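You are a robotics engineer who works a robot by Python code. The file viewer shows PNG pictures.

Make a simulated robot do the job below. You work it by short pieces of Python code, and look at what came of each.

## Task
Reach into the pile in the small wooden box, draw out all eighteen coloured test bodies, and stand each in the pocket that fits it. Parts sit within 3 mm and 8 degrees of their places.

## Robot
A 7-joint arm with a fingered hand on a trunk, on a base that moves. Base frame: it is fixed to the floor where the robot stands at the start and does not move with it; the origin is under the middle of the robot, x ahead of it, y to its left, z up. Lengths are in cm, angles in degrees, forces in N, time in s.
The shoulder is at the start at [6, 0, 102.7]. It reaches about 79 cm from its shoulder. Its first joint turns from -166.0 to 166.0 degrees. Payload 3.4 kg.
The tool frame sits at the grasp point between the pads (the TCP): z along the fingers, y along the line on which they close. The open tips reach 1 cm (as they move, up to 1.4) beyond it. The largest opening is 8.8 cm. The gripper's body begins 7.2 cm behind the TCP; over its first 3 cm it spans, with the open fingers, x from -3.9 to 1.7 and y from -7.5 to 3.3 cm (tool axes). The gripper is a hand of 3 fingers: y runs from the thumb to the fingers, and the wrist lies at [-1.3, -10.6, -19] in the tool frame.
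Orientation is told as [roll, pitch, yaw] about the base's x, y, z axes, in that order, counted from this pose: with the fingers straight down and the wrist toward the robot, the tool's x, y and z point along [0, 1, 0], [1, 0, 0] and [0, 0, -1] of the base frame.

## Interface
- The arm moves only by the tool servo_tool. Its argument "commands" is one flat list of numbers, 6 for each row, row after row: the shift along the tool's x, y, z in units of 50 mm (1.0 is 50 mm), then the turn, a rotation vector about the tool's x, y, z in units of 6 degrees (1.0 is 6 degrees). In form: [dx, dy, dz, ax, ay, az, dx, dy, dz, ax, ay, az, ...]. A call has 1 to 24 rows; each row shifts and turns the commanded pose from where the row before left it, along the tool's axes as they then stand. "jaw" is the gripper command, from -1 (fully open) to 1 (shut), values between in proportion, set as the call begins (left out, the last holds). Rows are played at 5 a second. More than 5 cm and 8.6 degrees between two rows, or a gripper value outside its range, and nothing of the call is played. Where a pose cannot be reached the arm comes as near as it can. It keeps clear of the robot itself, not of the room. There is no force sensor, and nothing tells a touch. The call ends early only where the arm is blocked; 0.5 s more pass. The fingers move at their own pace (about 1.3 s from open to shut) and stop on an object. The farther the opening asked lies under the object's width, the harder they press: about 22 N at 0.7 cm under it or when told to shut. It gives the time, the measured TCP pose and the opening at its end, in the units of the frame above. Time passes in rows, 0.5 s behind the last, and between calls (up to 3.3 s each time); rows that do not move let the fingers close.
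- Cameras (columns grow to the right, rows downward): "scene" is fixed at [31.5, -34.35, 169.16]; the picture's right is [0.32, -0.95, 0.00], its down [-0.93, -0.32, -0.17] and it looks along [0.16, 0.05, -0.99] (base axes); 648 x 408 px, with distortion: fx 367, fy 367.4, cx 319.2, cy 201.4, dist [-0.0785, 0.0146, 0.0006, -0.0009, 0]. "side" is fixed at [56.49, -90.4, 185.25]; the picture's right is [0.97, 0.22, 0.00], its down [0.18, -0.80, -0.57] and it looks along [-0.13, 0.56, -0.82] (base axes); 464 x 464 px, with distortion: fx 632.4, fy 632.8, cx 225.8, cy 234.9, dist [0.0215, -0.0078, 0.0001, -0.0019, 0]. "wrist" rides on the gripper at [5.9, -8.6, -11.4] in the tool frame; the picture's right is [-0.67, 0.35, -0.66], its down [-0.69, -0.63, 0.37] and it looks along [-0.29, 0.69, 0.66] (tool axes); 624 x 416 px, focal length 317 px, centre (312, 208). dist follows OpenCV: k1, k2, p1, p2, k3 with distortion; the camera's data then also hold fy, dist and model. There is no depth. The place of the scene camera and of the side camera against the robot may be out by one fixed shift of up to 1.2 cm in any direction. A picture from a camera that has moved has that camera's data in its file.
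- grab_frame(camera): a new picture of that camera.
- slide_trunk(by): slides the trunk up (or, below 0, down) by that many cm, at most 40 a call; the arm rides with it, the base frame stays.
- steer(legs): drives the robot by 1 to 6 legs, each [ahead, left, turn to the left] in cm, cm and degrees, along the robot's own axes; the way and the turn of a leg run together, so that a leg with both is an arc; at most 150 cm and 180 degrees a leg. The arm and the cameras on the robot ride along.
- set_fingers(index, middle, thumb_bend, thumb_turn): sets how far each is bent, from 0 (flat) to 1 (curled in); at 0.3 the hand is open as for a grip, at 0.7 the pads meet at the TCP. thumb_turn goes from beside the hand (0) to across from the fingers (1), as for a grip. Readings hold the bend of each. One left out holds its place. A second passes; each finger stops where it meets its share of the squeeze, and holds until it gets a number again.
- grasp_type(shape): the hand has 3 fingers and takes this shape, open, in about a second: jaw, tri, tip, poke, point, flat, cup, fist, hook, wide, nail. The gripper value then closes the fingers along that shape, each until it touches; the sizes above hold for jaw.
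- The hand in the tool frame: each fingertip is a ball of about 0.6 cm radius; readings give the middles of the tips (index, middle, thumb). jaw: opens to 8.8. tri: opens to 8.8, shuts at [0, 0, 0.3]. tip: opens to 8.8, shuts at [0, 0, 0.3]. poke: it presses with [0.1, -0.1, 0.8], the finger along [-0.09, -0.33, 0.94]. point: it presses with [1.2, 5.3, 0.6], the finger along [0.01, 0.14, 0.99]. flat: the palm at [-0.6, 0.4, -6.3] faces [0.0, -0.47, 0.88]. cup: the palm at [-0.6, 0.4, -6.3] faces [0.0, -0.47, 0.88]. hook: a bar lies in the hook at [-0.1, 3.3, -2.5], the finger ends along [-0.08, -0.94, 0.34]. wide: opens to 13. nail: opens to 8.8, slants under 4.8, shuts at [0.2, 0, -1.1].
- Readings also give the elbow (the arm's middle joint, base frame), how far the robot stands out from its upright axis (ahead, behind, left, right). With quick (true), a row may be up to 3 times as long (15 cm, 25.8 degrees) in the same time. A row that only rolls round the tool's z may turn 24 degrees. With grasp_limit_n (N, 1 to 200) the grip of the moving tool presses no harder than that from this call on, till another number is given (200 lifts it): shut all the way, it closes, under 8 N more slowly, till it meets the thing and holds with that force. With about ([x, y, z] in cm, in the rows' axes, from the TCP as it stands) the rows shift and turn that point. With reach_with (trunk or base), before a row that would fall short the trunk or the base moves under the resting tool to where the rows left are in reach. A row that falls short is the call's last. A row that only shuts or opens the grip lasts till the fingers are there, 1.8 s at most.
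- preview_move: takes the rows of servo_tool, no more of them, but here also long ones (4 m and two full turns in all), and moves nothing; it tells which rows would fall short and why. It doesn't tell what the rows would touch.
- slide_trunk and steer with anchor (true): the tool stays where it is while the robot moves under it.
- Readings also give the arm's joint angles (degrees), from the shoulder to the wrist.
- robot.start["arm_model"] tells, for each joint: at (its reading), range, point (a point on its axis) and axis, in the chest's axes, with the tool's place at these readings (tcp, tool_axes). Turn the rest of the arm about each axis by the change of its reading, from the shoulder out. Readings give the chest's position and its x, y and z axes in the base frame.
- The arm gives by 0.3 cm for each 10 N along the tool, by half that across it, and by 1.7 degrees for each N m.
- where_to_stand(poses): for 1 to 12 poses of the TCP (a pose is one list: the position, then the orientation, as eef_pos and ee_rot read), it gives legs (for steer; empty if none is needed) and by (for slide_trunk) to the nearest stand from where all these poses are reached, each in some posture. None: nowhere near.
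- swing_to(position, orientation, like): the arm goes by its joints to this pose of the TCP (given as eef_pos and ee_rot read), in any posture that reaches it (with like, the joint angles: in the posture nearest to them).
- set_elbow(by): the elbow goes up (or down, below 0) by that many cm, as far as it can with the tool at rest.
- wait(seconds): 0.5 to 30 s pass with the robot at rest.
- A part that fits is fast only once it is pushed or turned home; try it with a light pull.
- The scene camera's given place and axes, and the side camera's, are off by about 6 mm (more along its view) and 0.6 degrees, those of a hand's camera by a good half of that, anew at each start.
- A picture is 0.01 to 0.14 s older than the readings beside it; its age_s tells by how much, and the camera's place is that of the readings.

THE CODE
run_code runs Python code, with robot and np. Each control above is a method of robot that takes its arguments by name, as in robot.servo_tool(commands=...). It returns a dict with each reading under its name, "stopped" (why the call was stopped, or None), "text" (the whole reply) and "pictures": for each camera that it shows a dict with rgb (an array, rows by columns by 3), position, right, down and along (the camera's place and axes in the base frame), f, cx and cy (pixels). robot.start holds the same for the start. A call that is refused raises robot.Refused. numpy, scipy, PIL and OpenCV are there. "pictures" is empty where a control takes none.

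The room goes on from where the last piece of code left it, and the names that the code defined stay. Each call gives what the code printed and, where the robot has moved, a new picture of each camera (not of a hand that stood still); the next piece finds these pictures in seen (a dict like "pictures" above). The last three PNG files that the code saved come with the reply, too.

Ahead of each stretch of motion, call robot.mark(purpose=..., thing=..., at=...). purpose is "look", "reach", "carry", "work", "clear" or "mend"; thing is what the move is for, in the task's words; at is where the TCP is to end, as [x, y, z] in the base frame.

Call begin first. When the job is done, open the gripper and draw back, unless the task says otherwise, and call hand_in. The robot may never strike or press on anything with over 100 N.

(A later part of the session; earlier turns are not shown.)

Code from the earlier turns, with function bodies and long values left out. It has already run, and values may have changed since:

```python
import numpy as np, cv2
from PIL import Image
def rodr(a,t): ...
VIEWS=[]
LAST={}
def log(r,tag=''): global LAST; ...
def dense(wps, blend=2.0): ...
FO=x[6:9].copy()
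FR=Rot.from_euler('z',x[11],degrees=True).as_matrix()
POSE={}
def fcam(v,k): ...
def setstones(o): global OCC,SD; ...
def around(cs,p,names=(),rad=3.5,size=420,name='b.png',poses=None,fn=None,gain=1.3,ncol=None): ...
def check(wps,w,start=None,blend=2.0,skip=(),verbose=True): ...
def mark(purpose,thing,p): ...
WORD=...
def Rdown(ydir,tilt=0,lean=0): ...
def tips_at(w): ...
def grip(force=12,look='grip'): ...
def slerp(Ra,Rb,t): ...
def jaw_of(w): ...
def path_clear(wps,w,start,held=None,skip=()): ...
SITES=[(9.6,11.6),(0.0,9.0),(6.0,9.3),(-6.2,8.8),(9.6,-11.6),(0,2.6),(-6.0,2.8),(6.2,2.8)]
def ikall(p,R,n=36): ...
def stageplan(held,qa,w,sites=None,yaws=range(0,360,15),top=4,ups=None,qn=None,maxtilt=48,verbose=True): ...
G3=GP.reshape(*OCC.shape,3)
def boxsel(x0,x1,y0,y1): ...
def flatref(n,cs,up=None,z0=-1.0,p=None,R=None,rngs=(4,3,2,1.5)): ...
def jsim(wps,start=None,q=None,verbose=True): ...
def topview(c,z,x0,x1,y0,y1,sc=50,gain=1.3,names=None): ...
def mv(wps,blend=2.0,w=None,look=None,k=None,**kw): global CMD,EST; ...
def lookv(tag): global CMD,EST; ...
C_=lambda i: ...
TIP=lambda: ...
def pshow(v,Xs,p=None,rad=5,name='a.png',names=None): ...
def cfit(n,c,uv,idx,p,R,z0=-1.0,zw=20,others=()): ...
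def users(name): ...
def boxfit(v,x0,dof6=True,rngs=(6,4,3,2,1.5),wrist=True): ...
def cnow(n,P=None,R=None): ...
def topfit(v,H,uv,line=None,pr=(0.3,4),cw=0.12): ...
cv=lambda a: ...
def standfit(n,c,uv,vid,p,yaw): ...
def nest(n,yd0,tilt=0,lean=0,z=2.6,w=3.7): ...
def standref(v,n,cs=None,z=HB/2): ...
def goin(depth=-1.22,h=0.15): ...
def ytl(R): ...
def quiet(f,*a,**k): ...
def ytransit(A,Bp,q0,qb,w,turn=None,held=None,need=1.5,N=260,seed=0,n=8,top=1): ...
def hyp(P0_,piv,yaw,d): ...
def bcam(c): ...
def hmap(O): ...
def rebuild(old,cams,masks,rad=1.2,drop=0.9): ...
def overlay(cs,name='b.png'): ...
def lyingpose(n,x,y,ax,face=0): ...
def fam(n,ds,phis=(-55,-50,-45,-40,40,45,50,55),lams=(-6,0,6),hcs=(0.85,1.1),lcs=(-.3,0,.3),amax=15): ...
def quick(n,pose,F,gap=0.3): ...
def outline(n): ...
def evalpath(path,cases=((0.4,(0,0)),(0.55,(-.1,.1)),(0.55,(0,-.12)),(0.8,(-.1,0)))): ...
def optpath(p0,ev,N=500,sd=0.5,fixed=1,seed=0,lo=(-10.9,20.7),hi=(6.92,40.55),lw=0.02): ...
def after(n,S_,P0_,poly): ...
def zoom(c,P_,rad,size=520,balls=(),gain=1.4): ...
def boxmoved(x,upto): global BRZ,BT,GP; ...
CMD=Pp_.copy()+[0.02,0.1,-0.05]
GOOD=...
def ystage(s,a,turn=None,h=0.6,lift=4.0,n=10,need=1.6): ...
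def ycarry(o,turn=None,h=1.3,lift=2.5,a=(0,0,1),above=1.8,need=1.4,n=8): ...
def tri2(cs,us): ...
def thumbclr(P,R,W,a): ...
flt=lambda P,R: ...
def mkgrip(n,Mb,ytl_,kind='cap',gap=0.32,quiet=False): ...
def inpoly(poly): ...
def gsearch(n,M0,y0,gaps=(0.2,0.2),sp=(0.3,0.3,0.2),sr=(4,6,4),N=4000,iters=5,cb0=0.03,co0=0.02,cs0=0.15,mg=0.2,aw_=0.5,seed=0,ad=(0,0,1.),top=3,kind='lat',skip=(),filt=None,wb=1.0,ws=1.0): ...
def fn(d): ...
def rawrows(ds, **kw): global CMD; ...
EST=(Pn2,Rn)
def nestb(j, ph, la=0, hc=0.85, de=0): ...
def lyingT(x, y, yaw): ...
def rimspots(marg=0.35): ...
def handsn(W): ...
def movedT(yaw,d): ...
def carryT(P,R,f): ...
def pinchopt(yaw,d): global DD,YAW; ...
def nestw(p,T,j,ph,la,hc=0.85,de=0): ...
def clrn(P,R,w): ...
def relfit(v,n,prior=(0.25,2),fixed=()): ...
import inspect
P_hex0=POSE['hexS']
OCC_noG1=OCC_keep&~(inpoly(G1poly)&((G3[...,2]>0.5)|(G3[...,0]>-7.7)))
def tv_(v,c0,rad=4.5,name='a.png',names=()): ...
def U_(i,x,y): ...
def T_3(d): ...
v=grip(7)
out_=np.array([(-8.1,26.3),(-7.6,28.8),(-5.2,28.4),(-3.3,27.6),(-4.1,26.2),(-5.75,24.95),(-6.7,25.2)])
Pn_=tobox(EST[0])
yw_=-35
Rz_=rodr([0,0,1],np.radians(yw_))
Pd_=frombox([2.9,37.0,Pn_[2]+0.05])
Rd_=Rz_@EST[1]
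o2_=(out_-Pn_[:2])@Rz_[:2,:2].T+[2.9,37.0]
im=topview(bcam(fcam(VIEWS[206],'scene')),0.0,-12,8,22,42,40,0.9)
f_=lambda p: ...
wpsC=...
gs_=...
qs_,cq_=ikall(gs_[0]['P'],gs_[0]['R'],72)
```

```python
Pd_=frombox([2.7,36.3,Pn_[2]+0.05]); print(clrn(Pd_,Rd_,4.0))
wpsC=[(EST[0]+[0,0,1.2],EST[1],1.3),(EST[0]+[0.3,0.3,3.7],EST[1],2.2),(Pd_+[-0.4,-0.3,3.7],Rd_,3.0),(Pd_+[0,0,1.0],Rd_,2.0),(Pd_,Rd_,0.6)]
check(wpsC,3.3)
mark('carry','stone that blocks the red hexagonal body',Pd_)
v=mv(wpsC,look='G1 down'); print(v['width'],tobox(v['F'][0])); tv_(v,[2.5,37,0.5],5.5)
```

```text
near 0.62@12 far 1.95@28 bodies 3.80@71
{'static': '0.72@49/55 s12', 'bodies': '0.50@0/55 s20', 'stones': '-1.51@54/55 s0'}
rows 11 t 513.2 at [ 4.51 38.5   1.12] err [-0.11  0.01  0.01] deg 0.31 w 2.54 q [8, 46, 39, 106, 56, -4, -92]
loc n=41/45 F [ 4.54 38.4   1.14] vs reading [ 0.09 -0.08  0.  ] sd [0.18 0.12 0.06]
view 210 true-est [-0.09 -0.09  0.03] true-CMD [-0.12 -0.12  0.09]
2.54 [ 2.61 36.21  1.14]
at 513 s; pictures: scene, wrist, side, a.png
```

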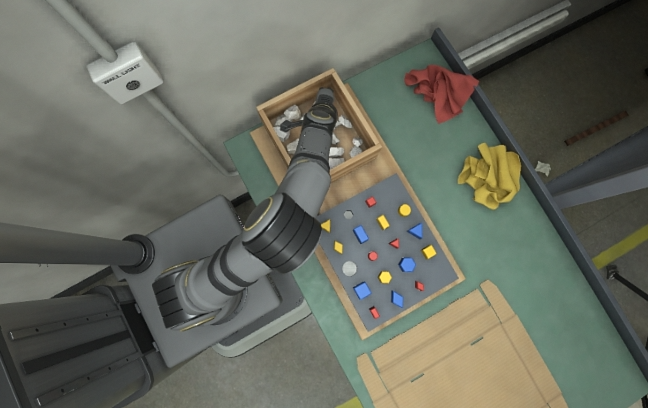

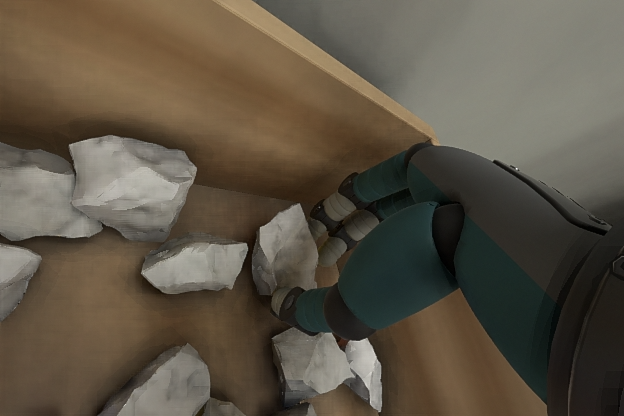

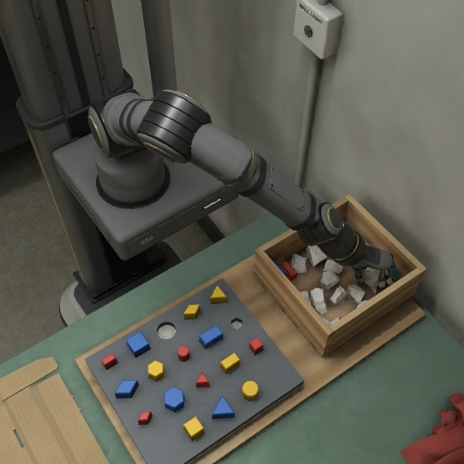

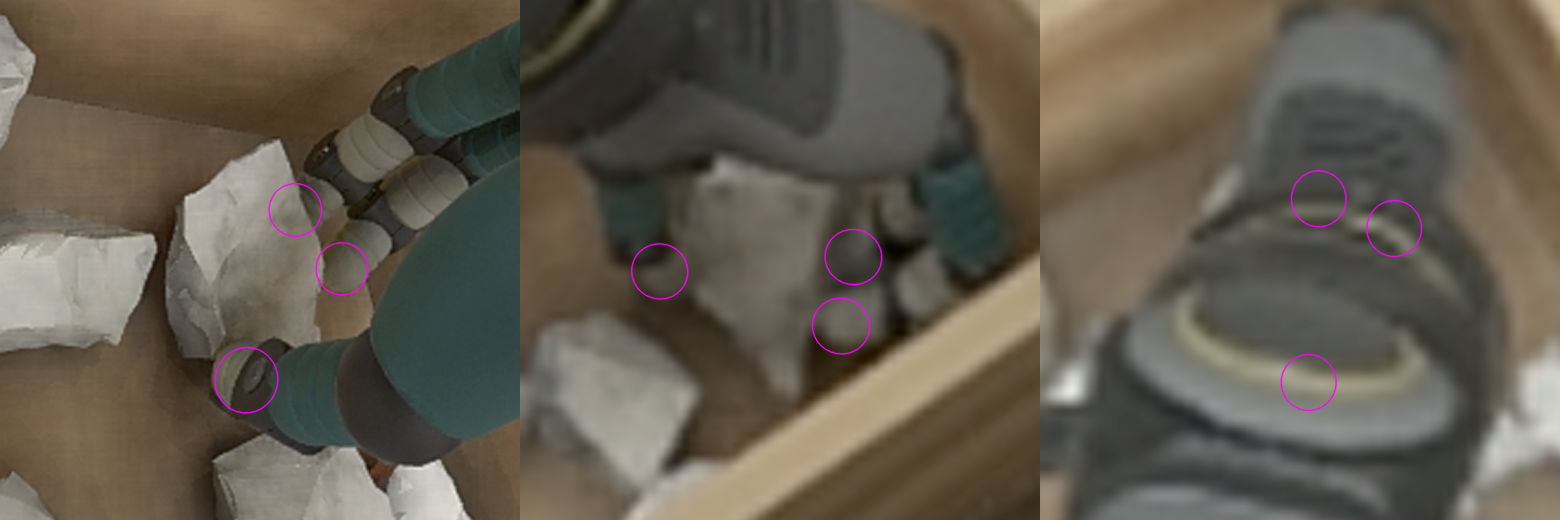

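```python
im=topview(bcam(fcam(v,'side')),0.5,-13,1,21,34,50,1.1); 
im2=around([fcam(v,'side')],frombox([-8,25,0.5]),['hexS','cirL'],6,650,None,gain=1.3)
Image.fromarray(np.hstack([im[:650],im2])).save('b.png')
others=['hexS']
for le in (8,12,16,20):
  for ti in (0,-8):
    R_=Rdown(0,ti,le); W_=4.4; P_=frombox([-10.65,24.53,1.5])-R_@tips_at(W_)[2]
    qs_,cq_=ikall(P_,R_,72); j=np.linalg.norm(qs_-np.array(LAST['joint angles']),axis=1).argmin()
    print(le,ti,clrn(P_,R_,W_),tobox(P_+tips_at(W_)@R_.T).round(2).tolist(),qs_[j].round())
```

```text
8 0 near 0.13@30 far 1.84@30 bodies 0.44@2 [[-5.13, 24.98, 0.7], [-5.03, 23.57, 0.7], [-10.65, 24.53, 1.5]] [ 16.  24.  47. 134.  90. -29. -71.]
8 -8 near 0.13@30 far 2.66@38 bodies 0.44@2 [[-5.13, 24.87, 0.64], [-5.03, 23.47, 0.84], [-10.65, 24.53, 1.5]] [  5.  25.  41. 131.  98. -37. -78.]
12 0 near 0.11@30 far 1.69@33 bodies 0.44@2 [[-5.2, 24.98, 0.31], [-5.1, 23.57, 0.31], [-10.65, 24.53, 1.5]] [ 14.  24.  44. 132. 101. -28. -83.]
12 -8 near 0.11@30 far 2.70@30 bodies 0.44@2 [[-5.2, 24.81, 0.26], [-5.1, 23.42, 0.45], [-10.65, 24.53, 1.5]] [ 11.  28.  47. 128. 102. -40. -85.]
16 0 near 0.09@30 far 1.51@33 bodies 0.44@2 [[-5.29, 24.99, -0.07], [-5.2, 23.57, -0.07], [-10.65, 24.53, 1.5]] [ 19.  29.  49. 129. 108. -31. -92.]
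16 -8 near 0.09@30 far 2.54@33 bodies 0.44@2 [[-5.29, 24.76, -0.12], [-5.2, 23.37, 0.07], [-10.65, 24.53, 1.5]] [ 10.  29.  45. 125. 110. -39. -94.]
20 0 near -0.25@29 far 1.33@33 bodies 0.44@2 [[-5.41, 24.99, -0.43], [-5.32, 23.58, -0.45], [-10.65, 24.53, 1.5]] [  17.   29.   47.  126.  118.  -31. -103.]
20 -8 near -0.28@28 far 2.35@33 bodies 0.44@2 [[-5.42, 24.71, -0.48], [-5.32, 23.31, -0.3], [-10.65, 24.53, 1.5]] [   8.   30.   42.  122.  118.  -40. -102.]
at 513 s; pictures: b.png
```

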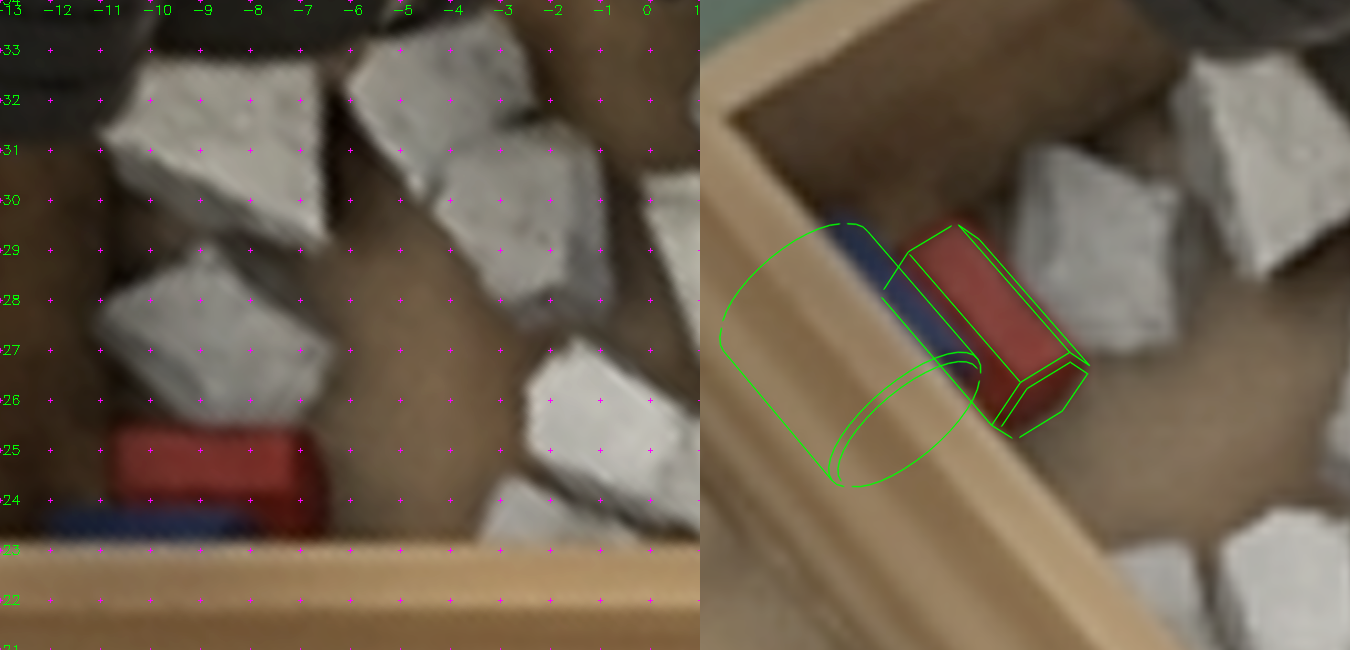

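```python
G3poly=[(-11.2,27.6),(-9,29.3),(-6.5,27.1),(-7.3,25.7),(-9.2,25.6)]
OCC_noG1=(OCC_noG1&~boxsel(-7.9,-3.4,24.5,28.9))|(inpoly(G3poly)&(G3[...,2]<0.15))|(boxsel(0.3,5,35,39.5)&(G3[...,2]<2.0))
setstones(OCC_noG1)
Wr=4.2; Rr=Rdown(4,-4,7); Pr=frombox([-10.76,24.6,1.36])-Rr@tips_at(Wr)[2]; others=['hexS']
print(clrn(Pr,Rr,Wr),tobox(Pr+tips_at(Wr)@Rr.T).round(2).tolist(), clrn(EST[0],EST[1],Wr))
q_=np.array(LAST['joint angles']); A_=(EST[0]+[-0.2,-0.3,3.2],EST[1]); B_=(Pr+[0.6,0,2.4],Rr)
qs_,cq_=ikall(*B_,72); qb_=qs_[np.linalg.norm(qs_-q_,axis=1).argmin()]; print(qb_.round())
wpsR=[(A_[0],A_[1],2.5)]+[(A_[0]+(B_[0]-A_[0])*s+[0,0,1.0*np.sin(np.pi*s)],slerp(A_[1],Rr,s)) for s in (0.33,0.66)]+[(B_[0],B_[1],2.5)]
check(wpsR,Wr); jsim(wpsR); print(len(dense([EST]+wpsR)[0])-1); print(path_clear(wpsR,Wr,EST,None)[0].round(1))
```

```text
near -0.05@21 far 2.38@38 bodies 0.47@2 [[-5.46, 25.38, 0.65], [-5.27, 23.98, 0.76], [-10.76, 24.6, 1.36]] near 0.68@12 far 2.05@28 bodies 3.80@71
[ 17.  20.  51. 133.  99. -31. -84.]
{'static': '0.56@44/45 s22', 'bodies': '1.74@44/45 s2', 'stones': '-1.19@0/45 s0'}
jsim step 18 travel [14, 30, 17, 27, 52, 32, 33] end [-2, 15, 30, 133, 106, -25, -87] margin 14 |q6|min 1 arm clr 2.0 elbow [-29.  13.  48.]
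9
[0.7 0.8 0.9 1.7 2.6 3.5 3.8 3.8 3.8 2.7 1.6 0.6]
at 513 s; pictures: none, as the robot has not moved
```

```python
Rr=Rdown(4,-4,9.5); Pr=frombox([-10.76,24.6,1.36])-Rr@tips_at(Wr)[2]; print(clrn(Pr,Rr,Wr),tobox(Pr+tips_at(Wr)@Rr.T).round(2).tolist()); B_=(Pr+[0.7,0,2.3],Rr)
wpsR=[(A_[0],A_[1],2.5)]+[(A_[0]+(B_[0]-A_[0])*s+[0,0,1.0*np.sin(np.pi*s)],slerp(A_[1],Rr,s)) for s in (0.33,0.66)]+[(B_[0],B_[1],2.0)]
check(wpsR,Wr)
mark('clear','stone that blocks the red hexagonal body',A_[0]); r=log(robot.servo_tool(commands=[0.]*6,jaw=jaw_of(Wr))); print(r['width'])
mark('reach',WORD['hexS'],Pr); v=mv(wpsR,look='pre rake hexS'); print(tobox(v['F'][0]+v['tips']@v['F'][1].T).round(2).tolist()); tv_(v,[-8.5,24.5,0.8],names=['hexS','cirL'])
```

```text
near 0.02@30 far 2.49@33 bodies 0.47@2 [[-5.49, 25.36, 0.42], [-5.3, 23.96, 0.52], [-10.76, 24.6, 1.36]]
{'static': '0.69@0/45 s12', 'bodies': '1.67@44/45 s2', 'stones': '-1.17@0/45 s0'}
4.12
rows 9 t 516.8 at [-5.41 27.06  3.46] err [-0.05  0.19 -0.02] deg 0.14 w 4.2 q [-92, 33, -66, 131, 47, 17, -12]
loc n=155/181 F [-5.47 27.06  3.44] vs reading [-0.06  0.08 -0.04] sd [0.01 0.03 0.02]
view 211 true-est [-0.12  0.18 -0.04] true-CMD [-0.16  0.14 -0.01]
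[[-4.86, 25.55, 2.71], [-4.84, 24.15, 2.8], [-10.23, 24.76, 3.61]]
at 517 s; pictures: scene, wrist, side, a.png
```

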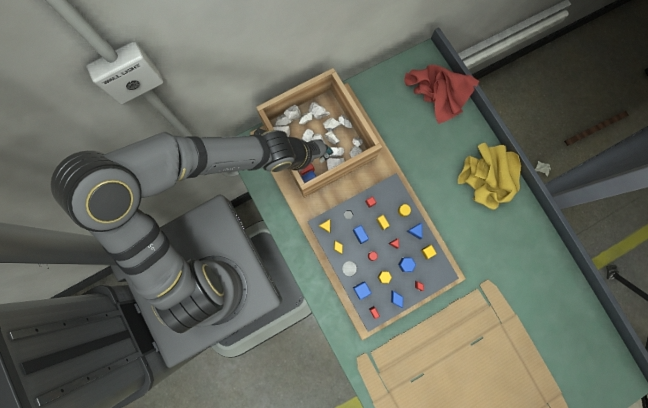

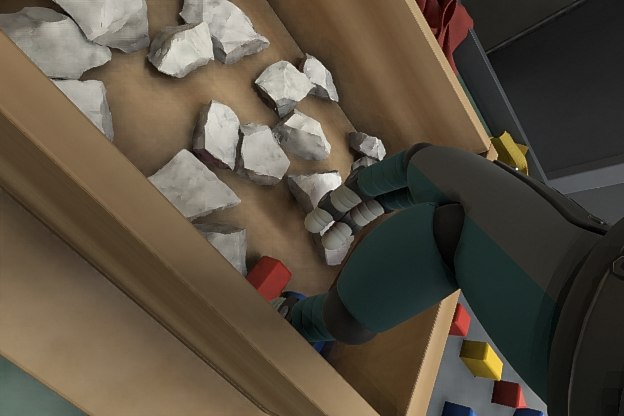

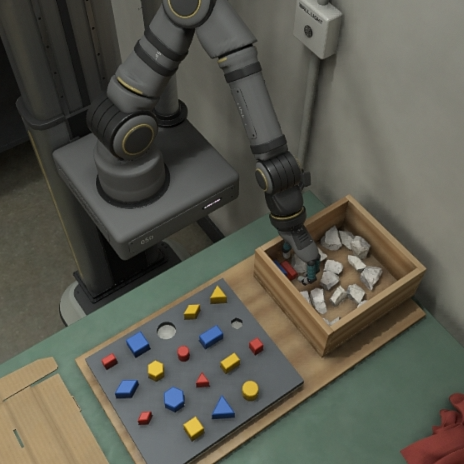

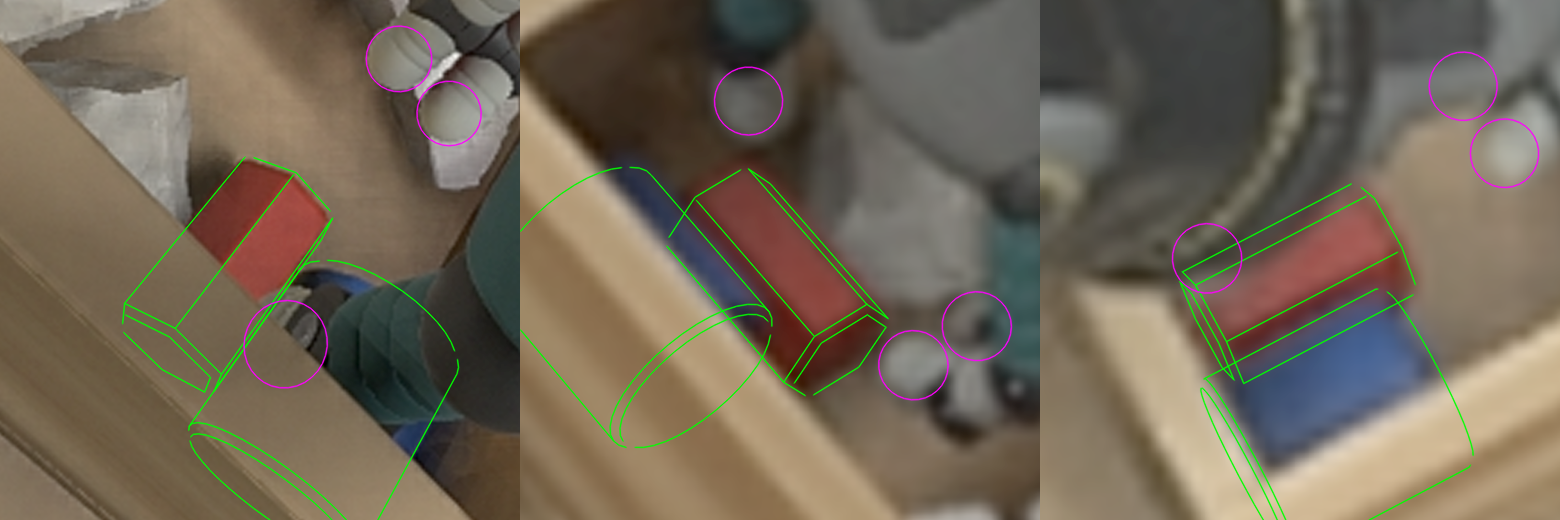

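```python
print([k for k in LAST]); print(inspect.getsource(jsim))
el_=np.array(LAST['elbow']); print(el_,(el_-FO)@FR)
wps=[(Pr+[0.05,0,0.7],Rr,1.2),(Pr,Rr,0.5)]; check(wps,Wr,skip=['hexS'],blend=0.6); jsim(wps)
```

```text
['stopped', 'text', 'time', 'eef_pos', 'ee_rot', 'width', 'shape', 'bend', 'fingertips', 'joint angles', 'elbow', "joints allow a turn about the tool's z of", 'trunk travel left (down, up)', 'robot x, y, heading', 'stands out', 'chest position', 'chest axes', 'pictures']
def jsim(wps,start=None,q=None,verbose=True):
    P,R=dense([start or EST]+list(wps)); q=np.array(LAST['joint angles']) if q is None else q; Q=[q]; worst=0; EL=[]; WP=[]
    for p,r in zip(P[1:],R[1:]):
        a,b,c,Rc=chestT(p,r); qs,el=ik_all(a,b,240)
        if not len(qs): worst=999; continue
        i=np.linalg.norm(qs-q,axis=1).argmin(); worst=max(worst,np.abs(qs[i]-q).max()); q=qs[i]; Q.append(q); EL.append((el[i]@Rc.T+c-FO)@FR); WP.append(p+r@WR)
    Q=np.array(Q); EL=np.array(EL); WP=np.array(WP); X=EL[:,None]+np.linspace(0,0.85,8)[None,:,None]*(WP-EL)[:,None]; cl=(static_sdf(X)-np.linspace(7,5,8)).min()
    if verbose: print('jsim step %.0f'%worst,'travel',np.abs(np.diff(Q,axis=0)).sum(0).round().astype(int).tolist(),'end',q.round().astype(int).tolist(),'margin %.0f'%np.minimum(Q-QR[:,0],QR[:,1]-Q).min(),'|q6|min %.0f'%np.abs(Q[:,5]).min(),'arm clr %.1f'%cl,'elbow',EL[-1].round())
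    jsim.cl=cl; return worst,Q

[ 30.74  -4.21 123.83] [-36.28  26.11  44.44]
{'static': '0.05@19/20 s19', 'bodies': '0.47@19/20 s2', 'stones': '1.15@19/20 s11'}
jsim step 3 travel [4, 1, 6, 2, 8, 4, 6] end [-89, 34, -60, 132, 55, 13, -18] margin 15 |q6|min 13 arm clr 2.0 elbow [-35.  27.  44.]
at 517 s; pictures: none, as the robot has not moved
```

```python
if 'hexS' in GOOD: GOOD.remove('hexS')
Pr2=Pr+[0.04,0,0.04]; wps=[(Pr2+[0.05,0,0.7],Rr,1.2),(Pr2,Rr,0.4)]
v=mv(wps,blend=0.6,k=0.8,look='at rake hexS'); print(tobox(v['F'][0]+v['tips']@v['F'][1].T).round(2).tolist(),v['tips'].tolist()); tv_(v,[-8.5,24.5,0.8],3.5,names=['hexS'])
```

```text
rows 4 t 518.1 at [-5.88 26.76  1.23] err [ 0.14 -0.11  0.01] deg 0.29 w 4.08 q [-86, 33, -58, 132, 50, 12, -14]
loc n=52/71 F [-5.88 26.87  1.27] vs reading [-0.04  0.12  0.  ] sd [0.03 0.06 0.03]
view 212 true-est [ 0.14 -0.    0.05] true-CMD [0.04 0.09 0.04]
[[-5.27, 25.37, 0.53], [-5.24, 23.97, 0.63], [-10.49, 24.59, 1.4]] [[0.52, 2.7, 0.25], [-0.88, 2.64, 0.27], [0.02, -2.62, 0.31]]
at 518 s; pictures: scene, wrist, side, a.png
```

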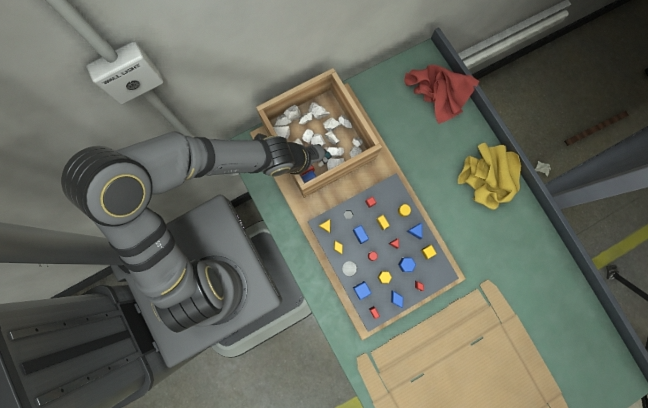

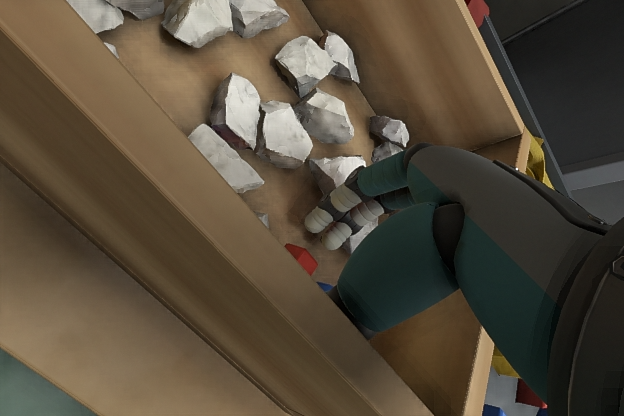

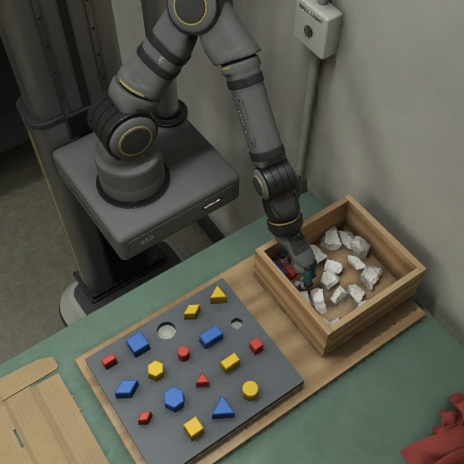

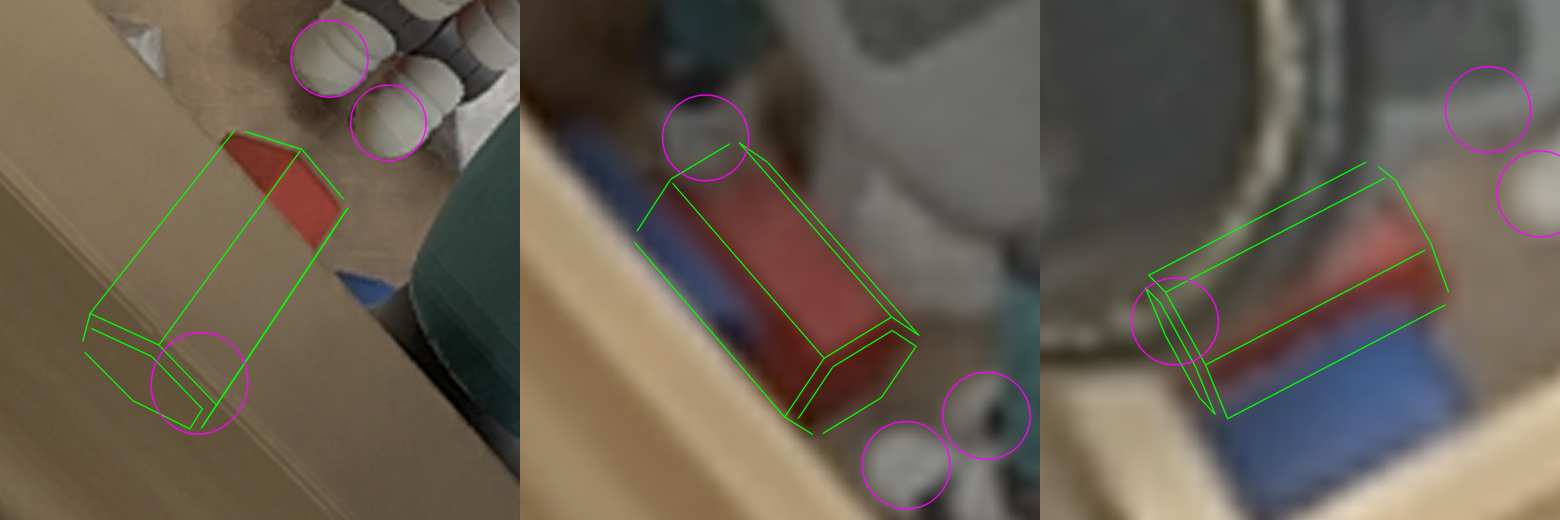

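```python
mark('work',WORD['hexS'],EST[0]+[1.2,0,0]); r=rawrows([[0.3,0,-0.04],[0.45,0,-0.02],[0.45,0,0]]); v=lookv('raked hexS'); print(tobox(v['F'][0]+v['tips']@v['F'][1].T).round(2).tolist()); tv_(v,[-8,24.5,0.8],3.5,names=['hexS'])
```

```text
t 519.4 None [-4.91 26.75  1.24] [[0.52, 2.7, 0.25], [-0.91, 2.59, 0.25], [-0.01, -3.12, 0.26]]
loc n=50/69 F [-4.94 26.9   1.2 ] vs reading [ 0.    0.16 -0.08] sd [0.02 0.06 0.02]
view 213 true-est [ 0.93  0.03 -0.07] true-CMD [-0.23  0.12  0.03]
[[-4.34, 25.39, 0.46], [-4.36, 23.97, 0.59], [-10.04, 24.56, 1.47]]
at 520 s; pictures: scene, wrist, side, a.png
```

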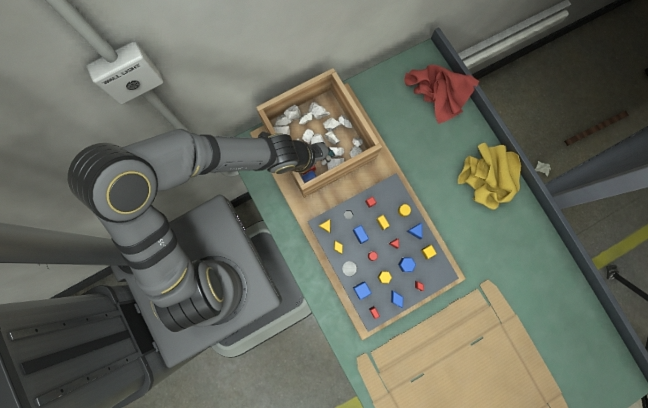

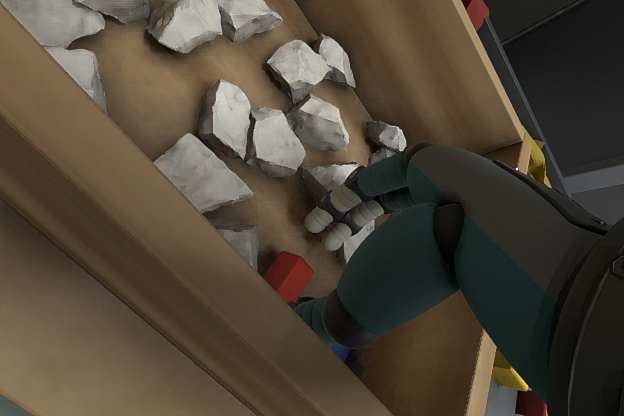

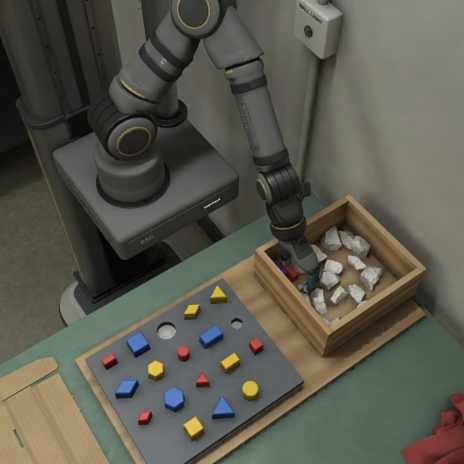

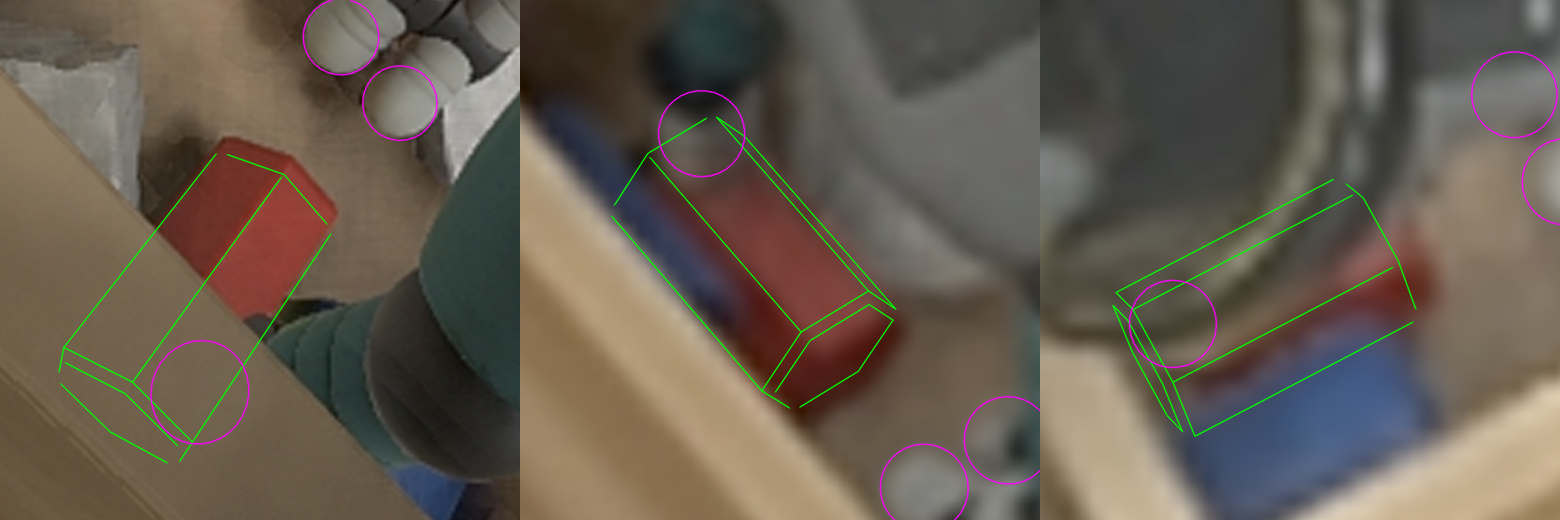

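```python
T0_=CMD+EST[1]@tips_at(Wr)[2]; R1_=Rdown(2.5,-3,4); P1_=T0_+[0.85,0,0.0]-R1_@tips_at(Wr)[2]; print(ytl(EST[1]),tobox(P1_+tips_at(Wr)@R1_.T).round(2).tolist())
v=mv([(P1_,R1_,0.4)],blend=0.3,k=0,look='raked hexS'); print(tobox(v['F'][0]+v['tips']@v['F'][1].T).round(2).tolist(),v['tips'].tolist())
POSE['hexS']=hyp(P_hex0,(-8.7,24.5),0,(1.1,0)); flatref('hexS',[v['cam'],fcam(v,'side')],rngs=(8,6,4,3,2,1.5)); print(tobox(POSE['hexS'][0])); tv_(v,[-7.5,24.5,0.8],3.5,names=['hexS'])
```

```text
[ 4.05 -4.14  9.68] [[-3.27, 25.19, 0.94], [-3.11, 23.79, 1.03], [-8.62, 24.52, 1.36]]
rows 3 t 520.9 at [-3.81 26.73  1.62] err [ 0.09 -0.02  0.18] deg 0.41 w 4.07 q [-80, 30, -52, 132, 53, 4, -17]
loc n=66/82 F [-3.93 26.89  1.53] vs reading [-0.05  0.15 -0.06] sd [0.02 0.06 0.02]
view 214 true-est [-0.03  0.14  0.09] true-CMD [-0.03  0.14  0.09]
[[-3.26, 25.34, 1.06], [-3.24, 23.89, 1.0], [-8.46, 24.65, 1.51]] [[0.52, 2.7, 0.25], [-0.92, 2.67, 0.39], [0.01, -2.54, 0.2]]
hexS [-4.8  26.86 -0.02] moved [ 0.81  0.19 -0.  ] axis [ 1.    0.06 -0.  ] [(84, 165), (93, 209)]
[-6.78 24.72 -0.02]
at 521 s; pictures: scene, wrist, side, a.png
```

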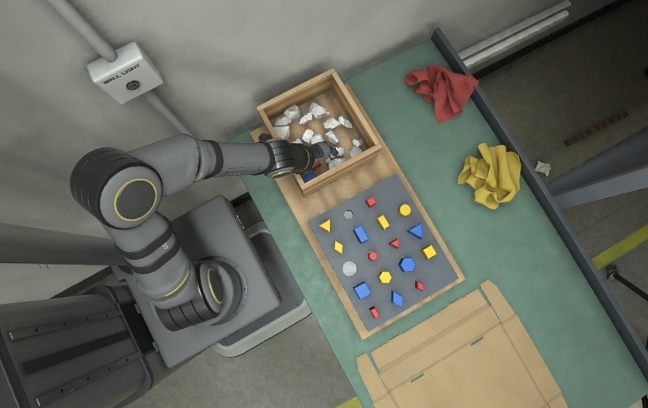

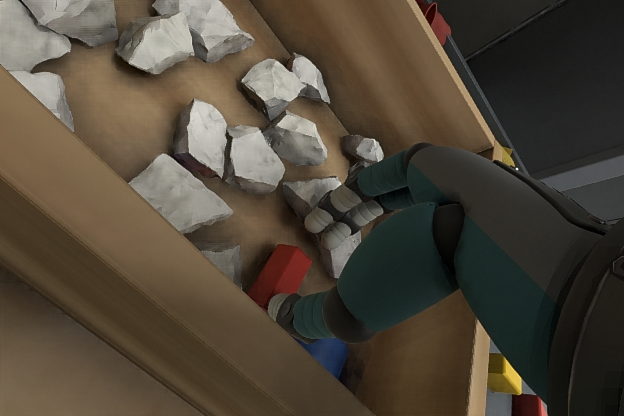

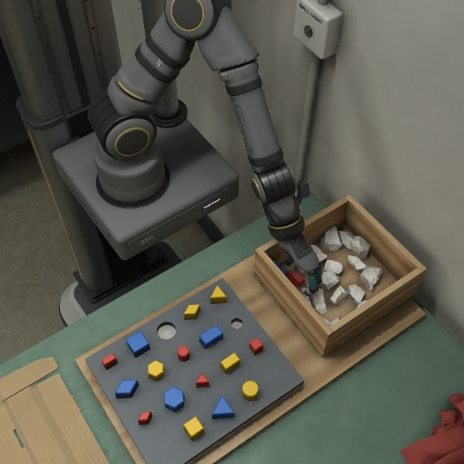

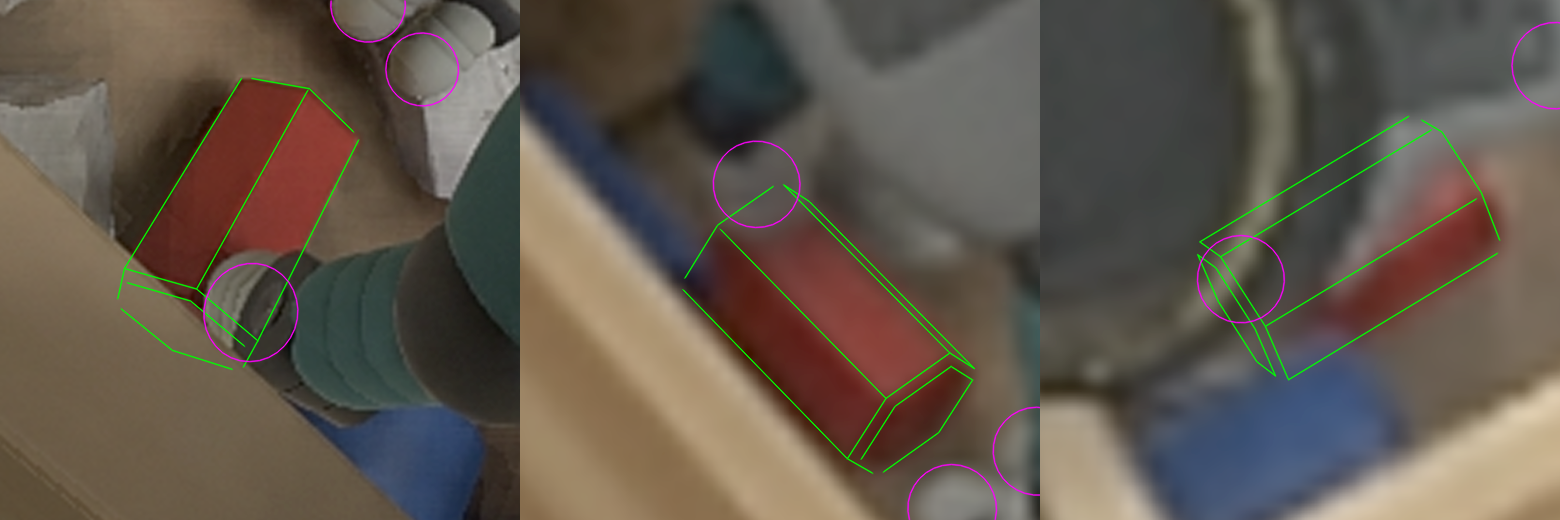

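```python
c0_=tobox(POSE['hexS'][0]); g=mkgrip('hexS',c0_+[0,0.0,0.12],[3.7,-2,2.5],gap=0.25); print(tobox(g['P']+tips_at(g['w']+0.5)@g['R'].T).round(2).tolist(),g['w']); cnow('hexS',g['P'],g['R']); print(clrn(g['P'],g['R'],4.15))
p_,R_=POSE['hexS']; held_=('hexS',g['R'].T@(p_-g['P']),g['R'].T@R_); print(SITES)
st_=stageplan(held_,np.array(LAST['joint angles']),3.6,top=8)
```

```text
hexS cap s1.19 P [-4.77 26.97  0.39] w3.24 ang [3, 3, 3] 3 clr [0.4  0.45 0.26 0.04] ydir4 tilt2 lean-2 axis [-0.01  1.   -0.04] [-9, 22, 23, 135, 73, -25, -54]
[[-4.36, 25.47, -0.03], [-4.18, 24.07, 0.04], [-9.25, 24.7, 0.21]] 3.2368677931703065
w 3.24 ang [3. 3. 3.] contacts [[-2.61, 27.61, -0.02], [-2.53, 26.2, 0.05], [-7.03, 26.85, 0.18]]
near 0.27@28 far 1.67@41 bodies 0.43@20
[(9.6, 11.6), (0.0, 9.0), (6.0, 9.3), (-6.2, 8.8), (9.6, -11.6), (0, 2.6), (-6.0, 2.8), (6.2, 2.8)]
832 (9.6, 11.6) yaw 345 up 0 c1.2 tip0.25 ydir -15>75>90 G [270.0, 45.0, 0.0, 0.9, -0.3] ang [30, 30] tip0.27 c0.7 pc0.4 [-51, 51, -57, 110, 82, 21, -42] [12, 34, 1, 123, 122, 40, 144] [9, 65, -5, 65, 33, 100, -96]
838 (9.6, 11.6) yaw 90 up 0 c0.6 tip0.25 ydir 90>4>104 G [108.0, -45.0, 6.0, 0.9, 0.3] ang [17, 26] tip0.27 c0.8 pc0.2 [7, 52, -7, 76, 44, 66, -124] [28, 49, 4, 105, 99, 55, -104] [25, 26, -1, 136, 83, 53, 140]
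848 (9.6, 11.6) yaw 75 up 0 c0.8 tip0.25 ydir 75>-11>104 G [108.0, -45.0, 6.0, 0.9, 0.3] ang [17, 26] tip0.27 c0.8 pc0.2 [6, 47, -8, 85, 51, 56, -118] [22, 44, 1, 117, 124, 53, -116] [25, 26, -1, 136, 83, 53, 140]
851 (9.6, 11.6) yaw 0 up 0 c1.2 tip0.25 ydir 0>94>85 G [270.0, 50.0, -6.0, 1.1, -0.3] ang [26, 27] tip0.43 c1.0 pc0.1 [-16, 34, -18, 110, 67, 7, -62] [69, 65, 60, 109, 11, 22, -150] [23, 70, 17, 61, 21, 100, -84]
887 (9.6, -11.6) yaw 0 up 0 c1.2 tip0.25 ydir 0>90>90 G [270.0, 45.0, 0.0, 0.9, -0.3] ang [30, 30] tip0.27 c0.6 pc0.4 [32, 42, 1, 92, 47, 20, -73] [82, 75, 59, 80, -1, 49, -156] [15, 65, 6, 65, 25, 98, -92]
893 (9.6, -11.6) yaw 270 up 0 c0.8 tip0.25 ydir -90>-0>90 G [270.0, 45.0, 0.0, 0.9, -0.3] ang [30, 30] tip0.27 c0.7 pc0.4 [13, 51, -4, 76, -40, 52, 100] [17, 41, 4, 109, -128, 33, 90] [15, 65, 6, 65, 25, 98, -92]
904 (9.6, -11.6) yaw 255 up 0 c0.9 tip0.25 ydir -105>-15>90 G [270.0, 45.0, 0.0, 0.9, -0.3] ang [30, 30] tip0.27 c0.4 pc0.4 [13, 57, -3, 66, -36, 65, 108] [12, 46, 3, 99, -101, 41, 77] [15, 65, 6, 65, 25, 98, -92]
958 (9.6, 11.6) yaw 300 up 0 c0.2 tip0.25 ydir -60>34>85 G [270.0, 50.0, -6.0, 1.1, -0.3] ang [26, 27] tip0.43 c0.6 pc0.1 [-15, 41, -5, 95, -45, 44, 105] [35, 44, 44, 126, -151, 45, 86] [23, 70, 17, 61, 21, 100, -84]
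at 521 s; pictures: none, as the robot has not moved
```

```python
Pg_=g['P']+[-0.08,-0.03,0]; wps=[(EST[0]+[-0.2,0,0.4],EST[1],0.5),(Pg_+[-0.03,0,1.55],g['R'],0.9),(Pg_,g['R'],0.7)]
check(wps,4.15,blend=0.35); jsim(wps); mark('reach',WORD['hexS'],Pg_); TARGET='hexS'
v=mv(wps,blend=0.35,k=0.5,look='at hexS'); print(tobox(v['F'][0]+v['tips']@v['F'][1].T).round(2).tolist(),v['tips'].tolist())
flatref('hexS',[v['cam'],fcam(v,'side')]); cnow('hexS'); tv_(v,[-7,24.5,0.3],3.5,names=['hexS'])
```

```text
{'static': '0.38@24/25 s0', 'bodies': '-0.06@0/25 s2', 'stones': '0.09@24/25 s1'}
jsim step 9 travel [12, 6, 13, 4, 21, 9, 18] end [-74, 27, -43, 135, 33, -4, 1] margin 12 |q6|min 0 arm clr 2.0 elbow [-32.  24.  45.]
rows 5 t 522.7 at [-4.82 26.79  0.52] err [ 0.03 -0.15  0.13] deg 0.42 w 4.13 q [-68, 25, -37, 135, 49, -7, -17]
loc n=38/62 F [-4.94 26.99  0.36] vs reading [-0.16  0.14 -0.14] sd [0.05 0.09 0.04]
view 215 true-est [-0.09  0.04 -0.03] true-CMD [-0.1  0.1  0. ]
[[-4.27, 25.51, -0.02], [-4.5, 24.1, 0.11], [-9.75, 24.75, 0.21]] [[0.52, 2.7, 0.25], [-0.88, 2.38, 0.18], [0.08, -2.82, 0.26]]
hexS [-4.99 26.57 -0.01] moved [-0.19 -0.29  0.  ] axis [ 0.99 -0.16  0.  ] [(5, 211), (105, 209)]
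w 3.26 ang [17. 13. 13.] contacts [[-2.64, 27.63, -0.05], [-2.79, 26.21, 0.03], [-7.2, 26.86, 0.15]]
at 523 s; pictures: scene, wrist, side, a.png
```

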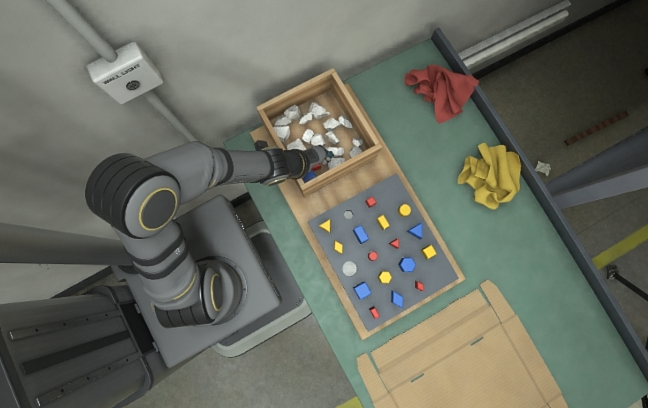

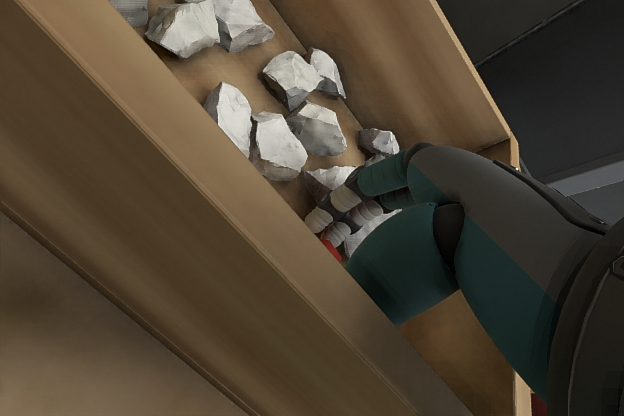

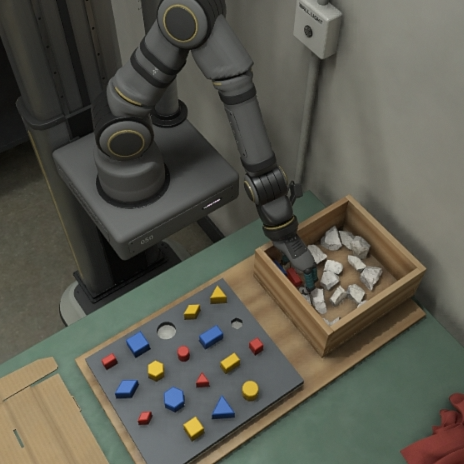

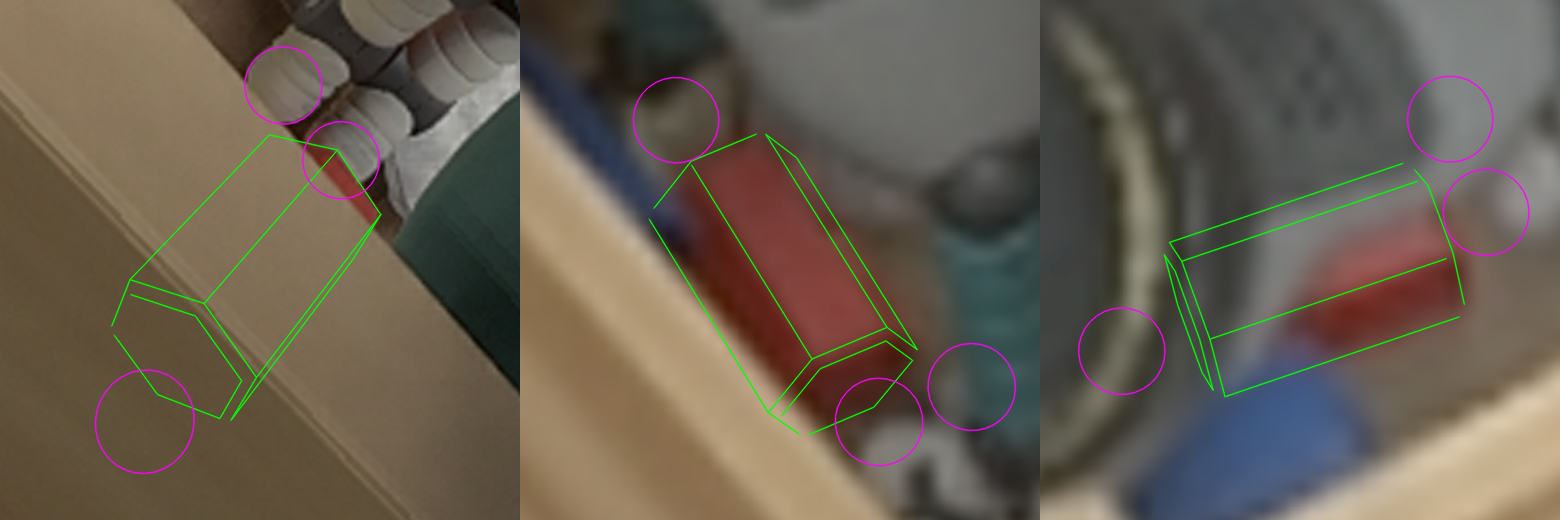

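```python
ims=[topview(bcam(c),0.3,-9,-1,21,27.5,62,1.3) for c in (C_(207),C_(211),fcam(VIEWS[206],'scene'))]
ims2=[topview(bcam(c),0.3,-9,-1,21,27.5,62,1.5) for c in (C_(215),fcam(v,'side'),fcam(v,'scene'))]
Image.fromarray(np.vstack([np.hstack(ims),np.hstack(ims2)])).save('b.png'); print(LAST['bend'],LAST['fingertips'])
```

```text
[0.51, 0.54, 0.5, 1.0] [[0.52, 2.7, 0.25], [-0.88, 2.38, 0.18], [0.08, -2.82, 0.26]]
at 523 s; pictures: b.png
```

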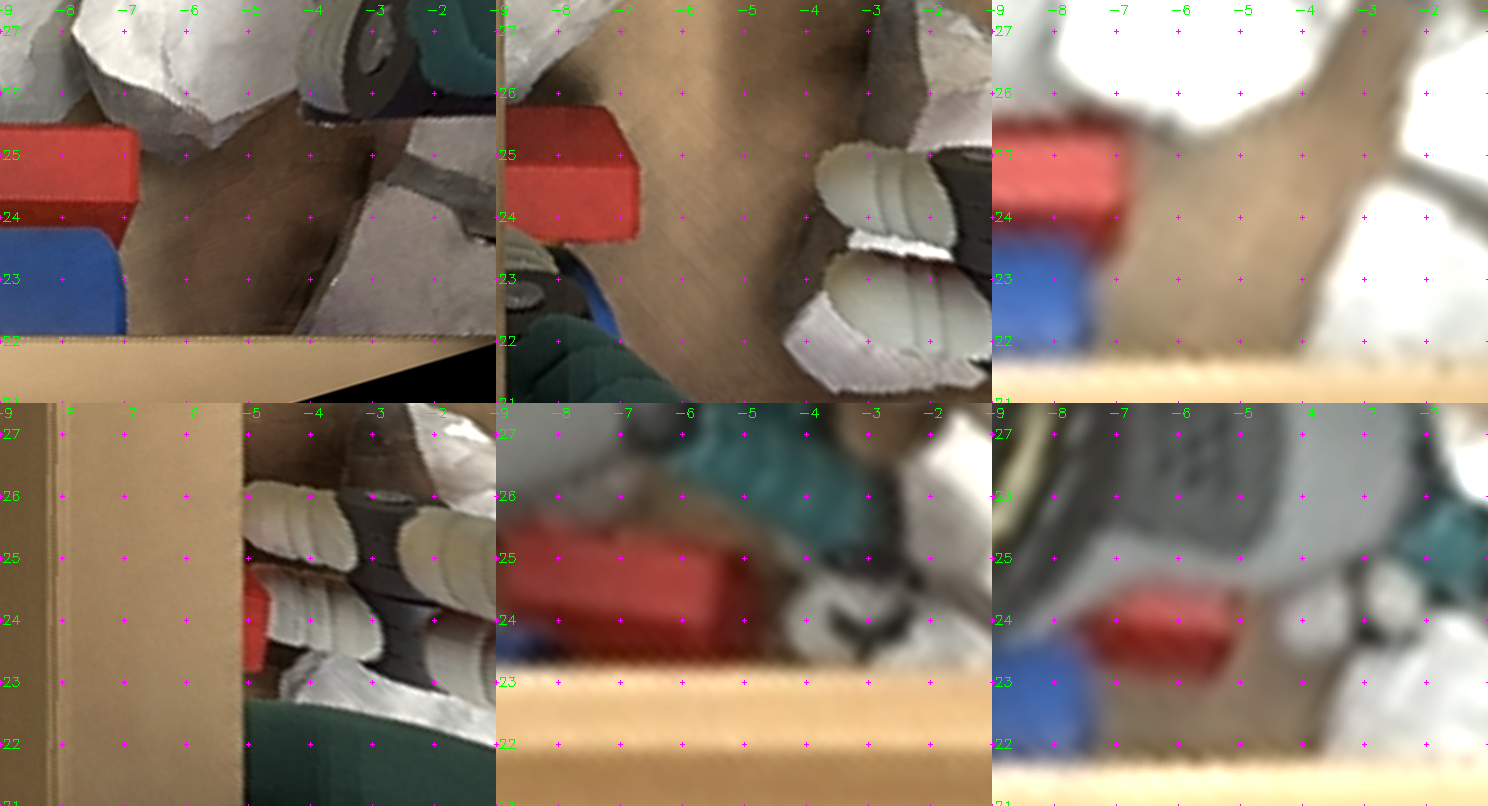

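```python
flatref('hexS',[fcam(v,'side'),fcam(v,'scene')],rngs=(3,2,1.5)); c0_=tobox(POSE['hexS'][0]); print(c0_)
POSE['hexS']=(frombox([-6.95,24.42,-0.01]),POSE['hexS'][1]); c0_=tobox(POSE['hexS'][0]); ya_=np.degrees(np.arctan2(POSE['hexS'][1][1,2],POSE['hexS'][1][0,2])); print(ya_)
g=mkgrip('hexS',c0_+[0,0.0,0.2],[-8,-3,1.5],gap=0.25); Pg_=g['P']+[-0.12,0,0]; print(tobox(Pg_+tips_at(4.15)@g['R'].T).round(2).tolist()); cnow('hexS',g['P'],g['R']); print(clrn(Pg_,g['R'],4.15)); jsim([(Pg_,g['R'],0.5)])
```

```text
hexS [-4.92 26.59 -0.01] moved [0.07 0.02 0.  ] axis [ 0.99 -0.11  0.  ] [(115, 209), (26, 207)]
[-6.9  24.44 -0.01]
-6.546325252754261
hexS cap s1.04 P [-4.92 26.67  0.47] w3.24 ang [2, 2, 2] 4 clr [0.51 0.69 0.02 0.04] ydir-8 tilt3 lean-1 axis [ 0.03  1.   -0.03] [-16, 23, 20, 133, 86, -32, -53]
[[-4.35, 24.64, 0.09], [-4.46, 23.23, 0.18], [-9.7, 24.94, 0.27]]
w 3.24 ang [2. 2. 2.] contacts [[-2.7, 26.86, 0.1], [-2.86, 25.46, 0.19], [-7.16, 27.01, 0.23]]
near 0.40@28 far 1.54@40 bodies 0.71@20
jsim step 13 travel [27, 16, 24, 2, 10, 13, 17] end [-94, 41, -61, 133, 55, 6, 1] margin 12 |q6|min 3 arm clr 2.0 elbow [-37.  29.  42.]
at 523 s; pictures: none, as the robot has not moved
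```

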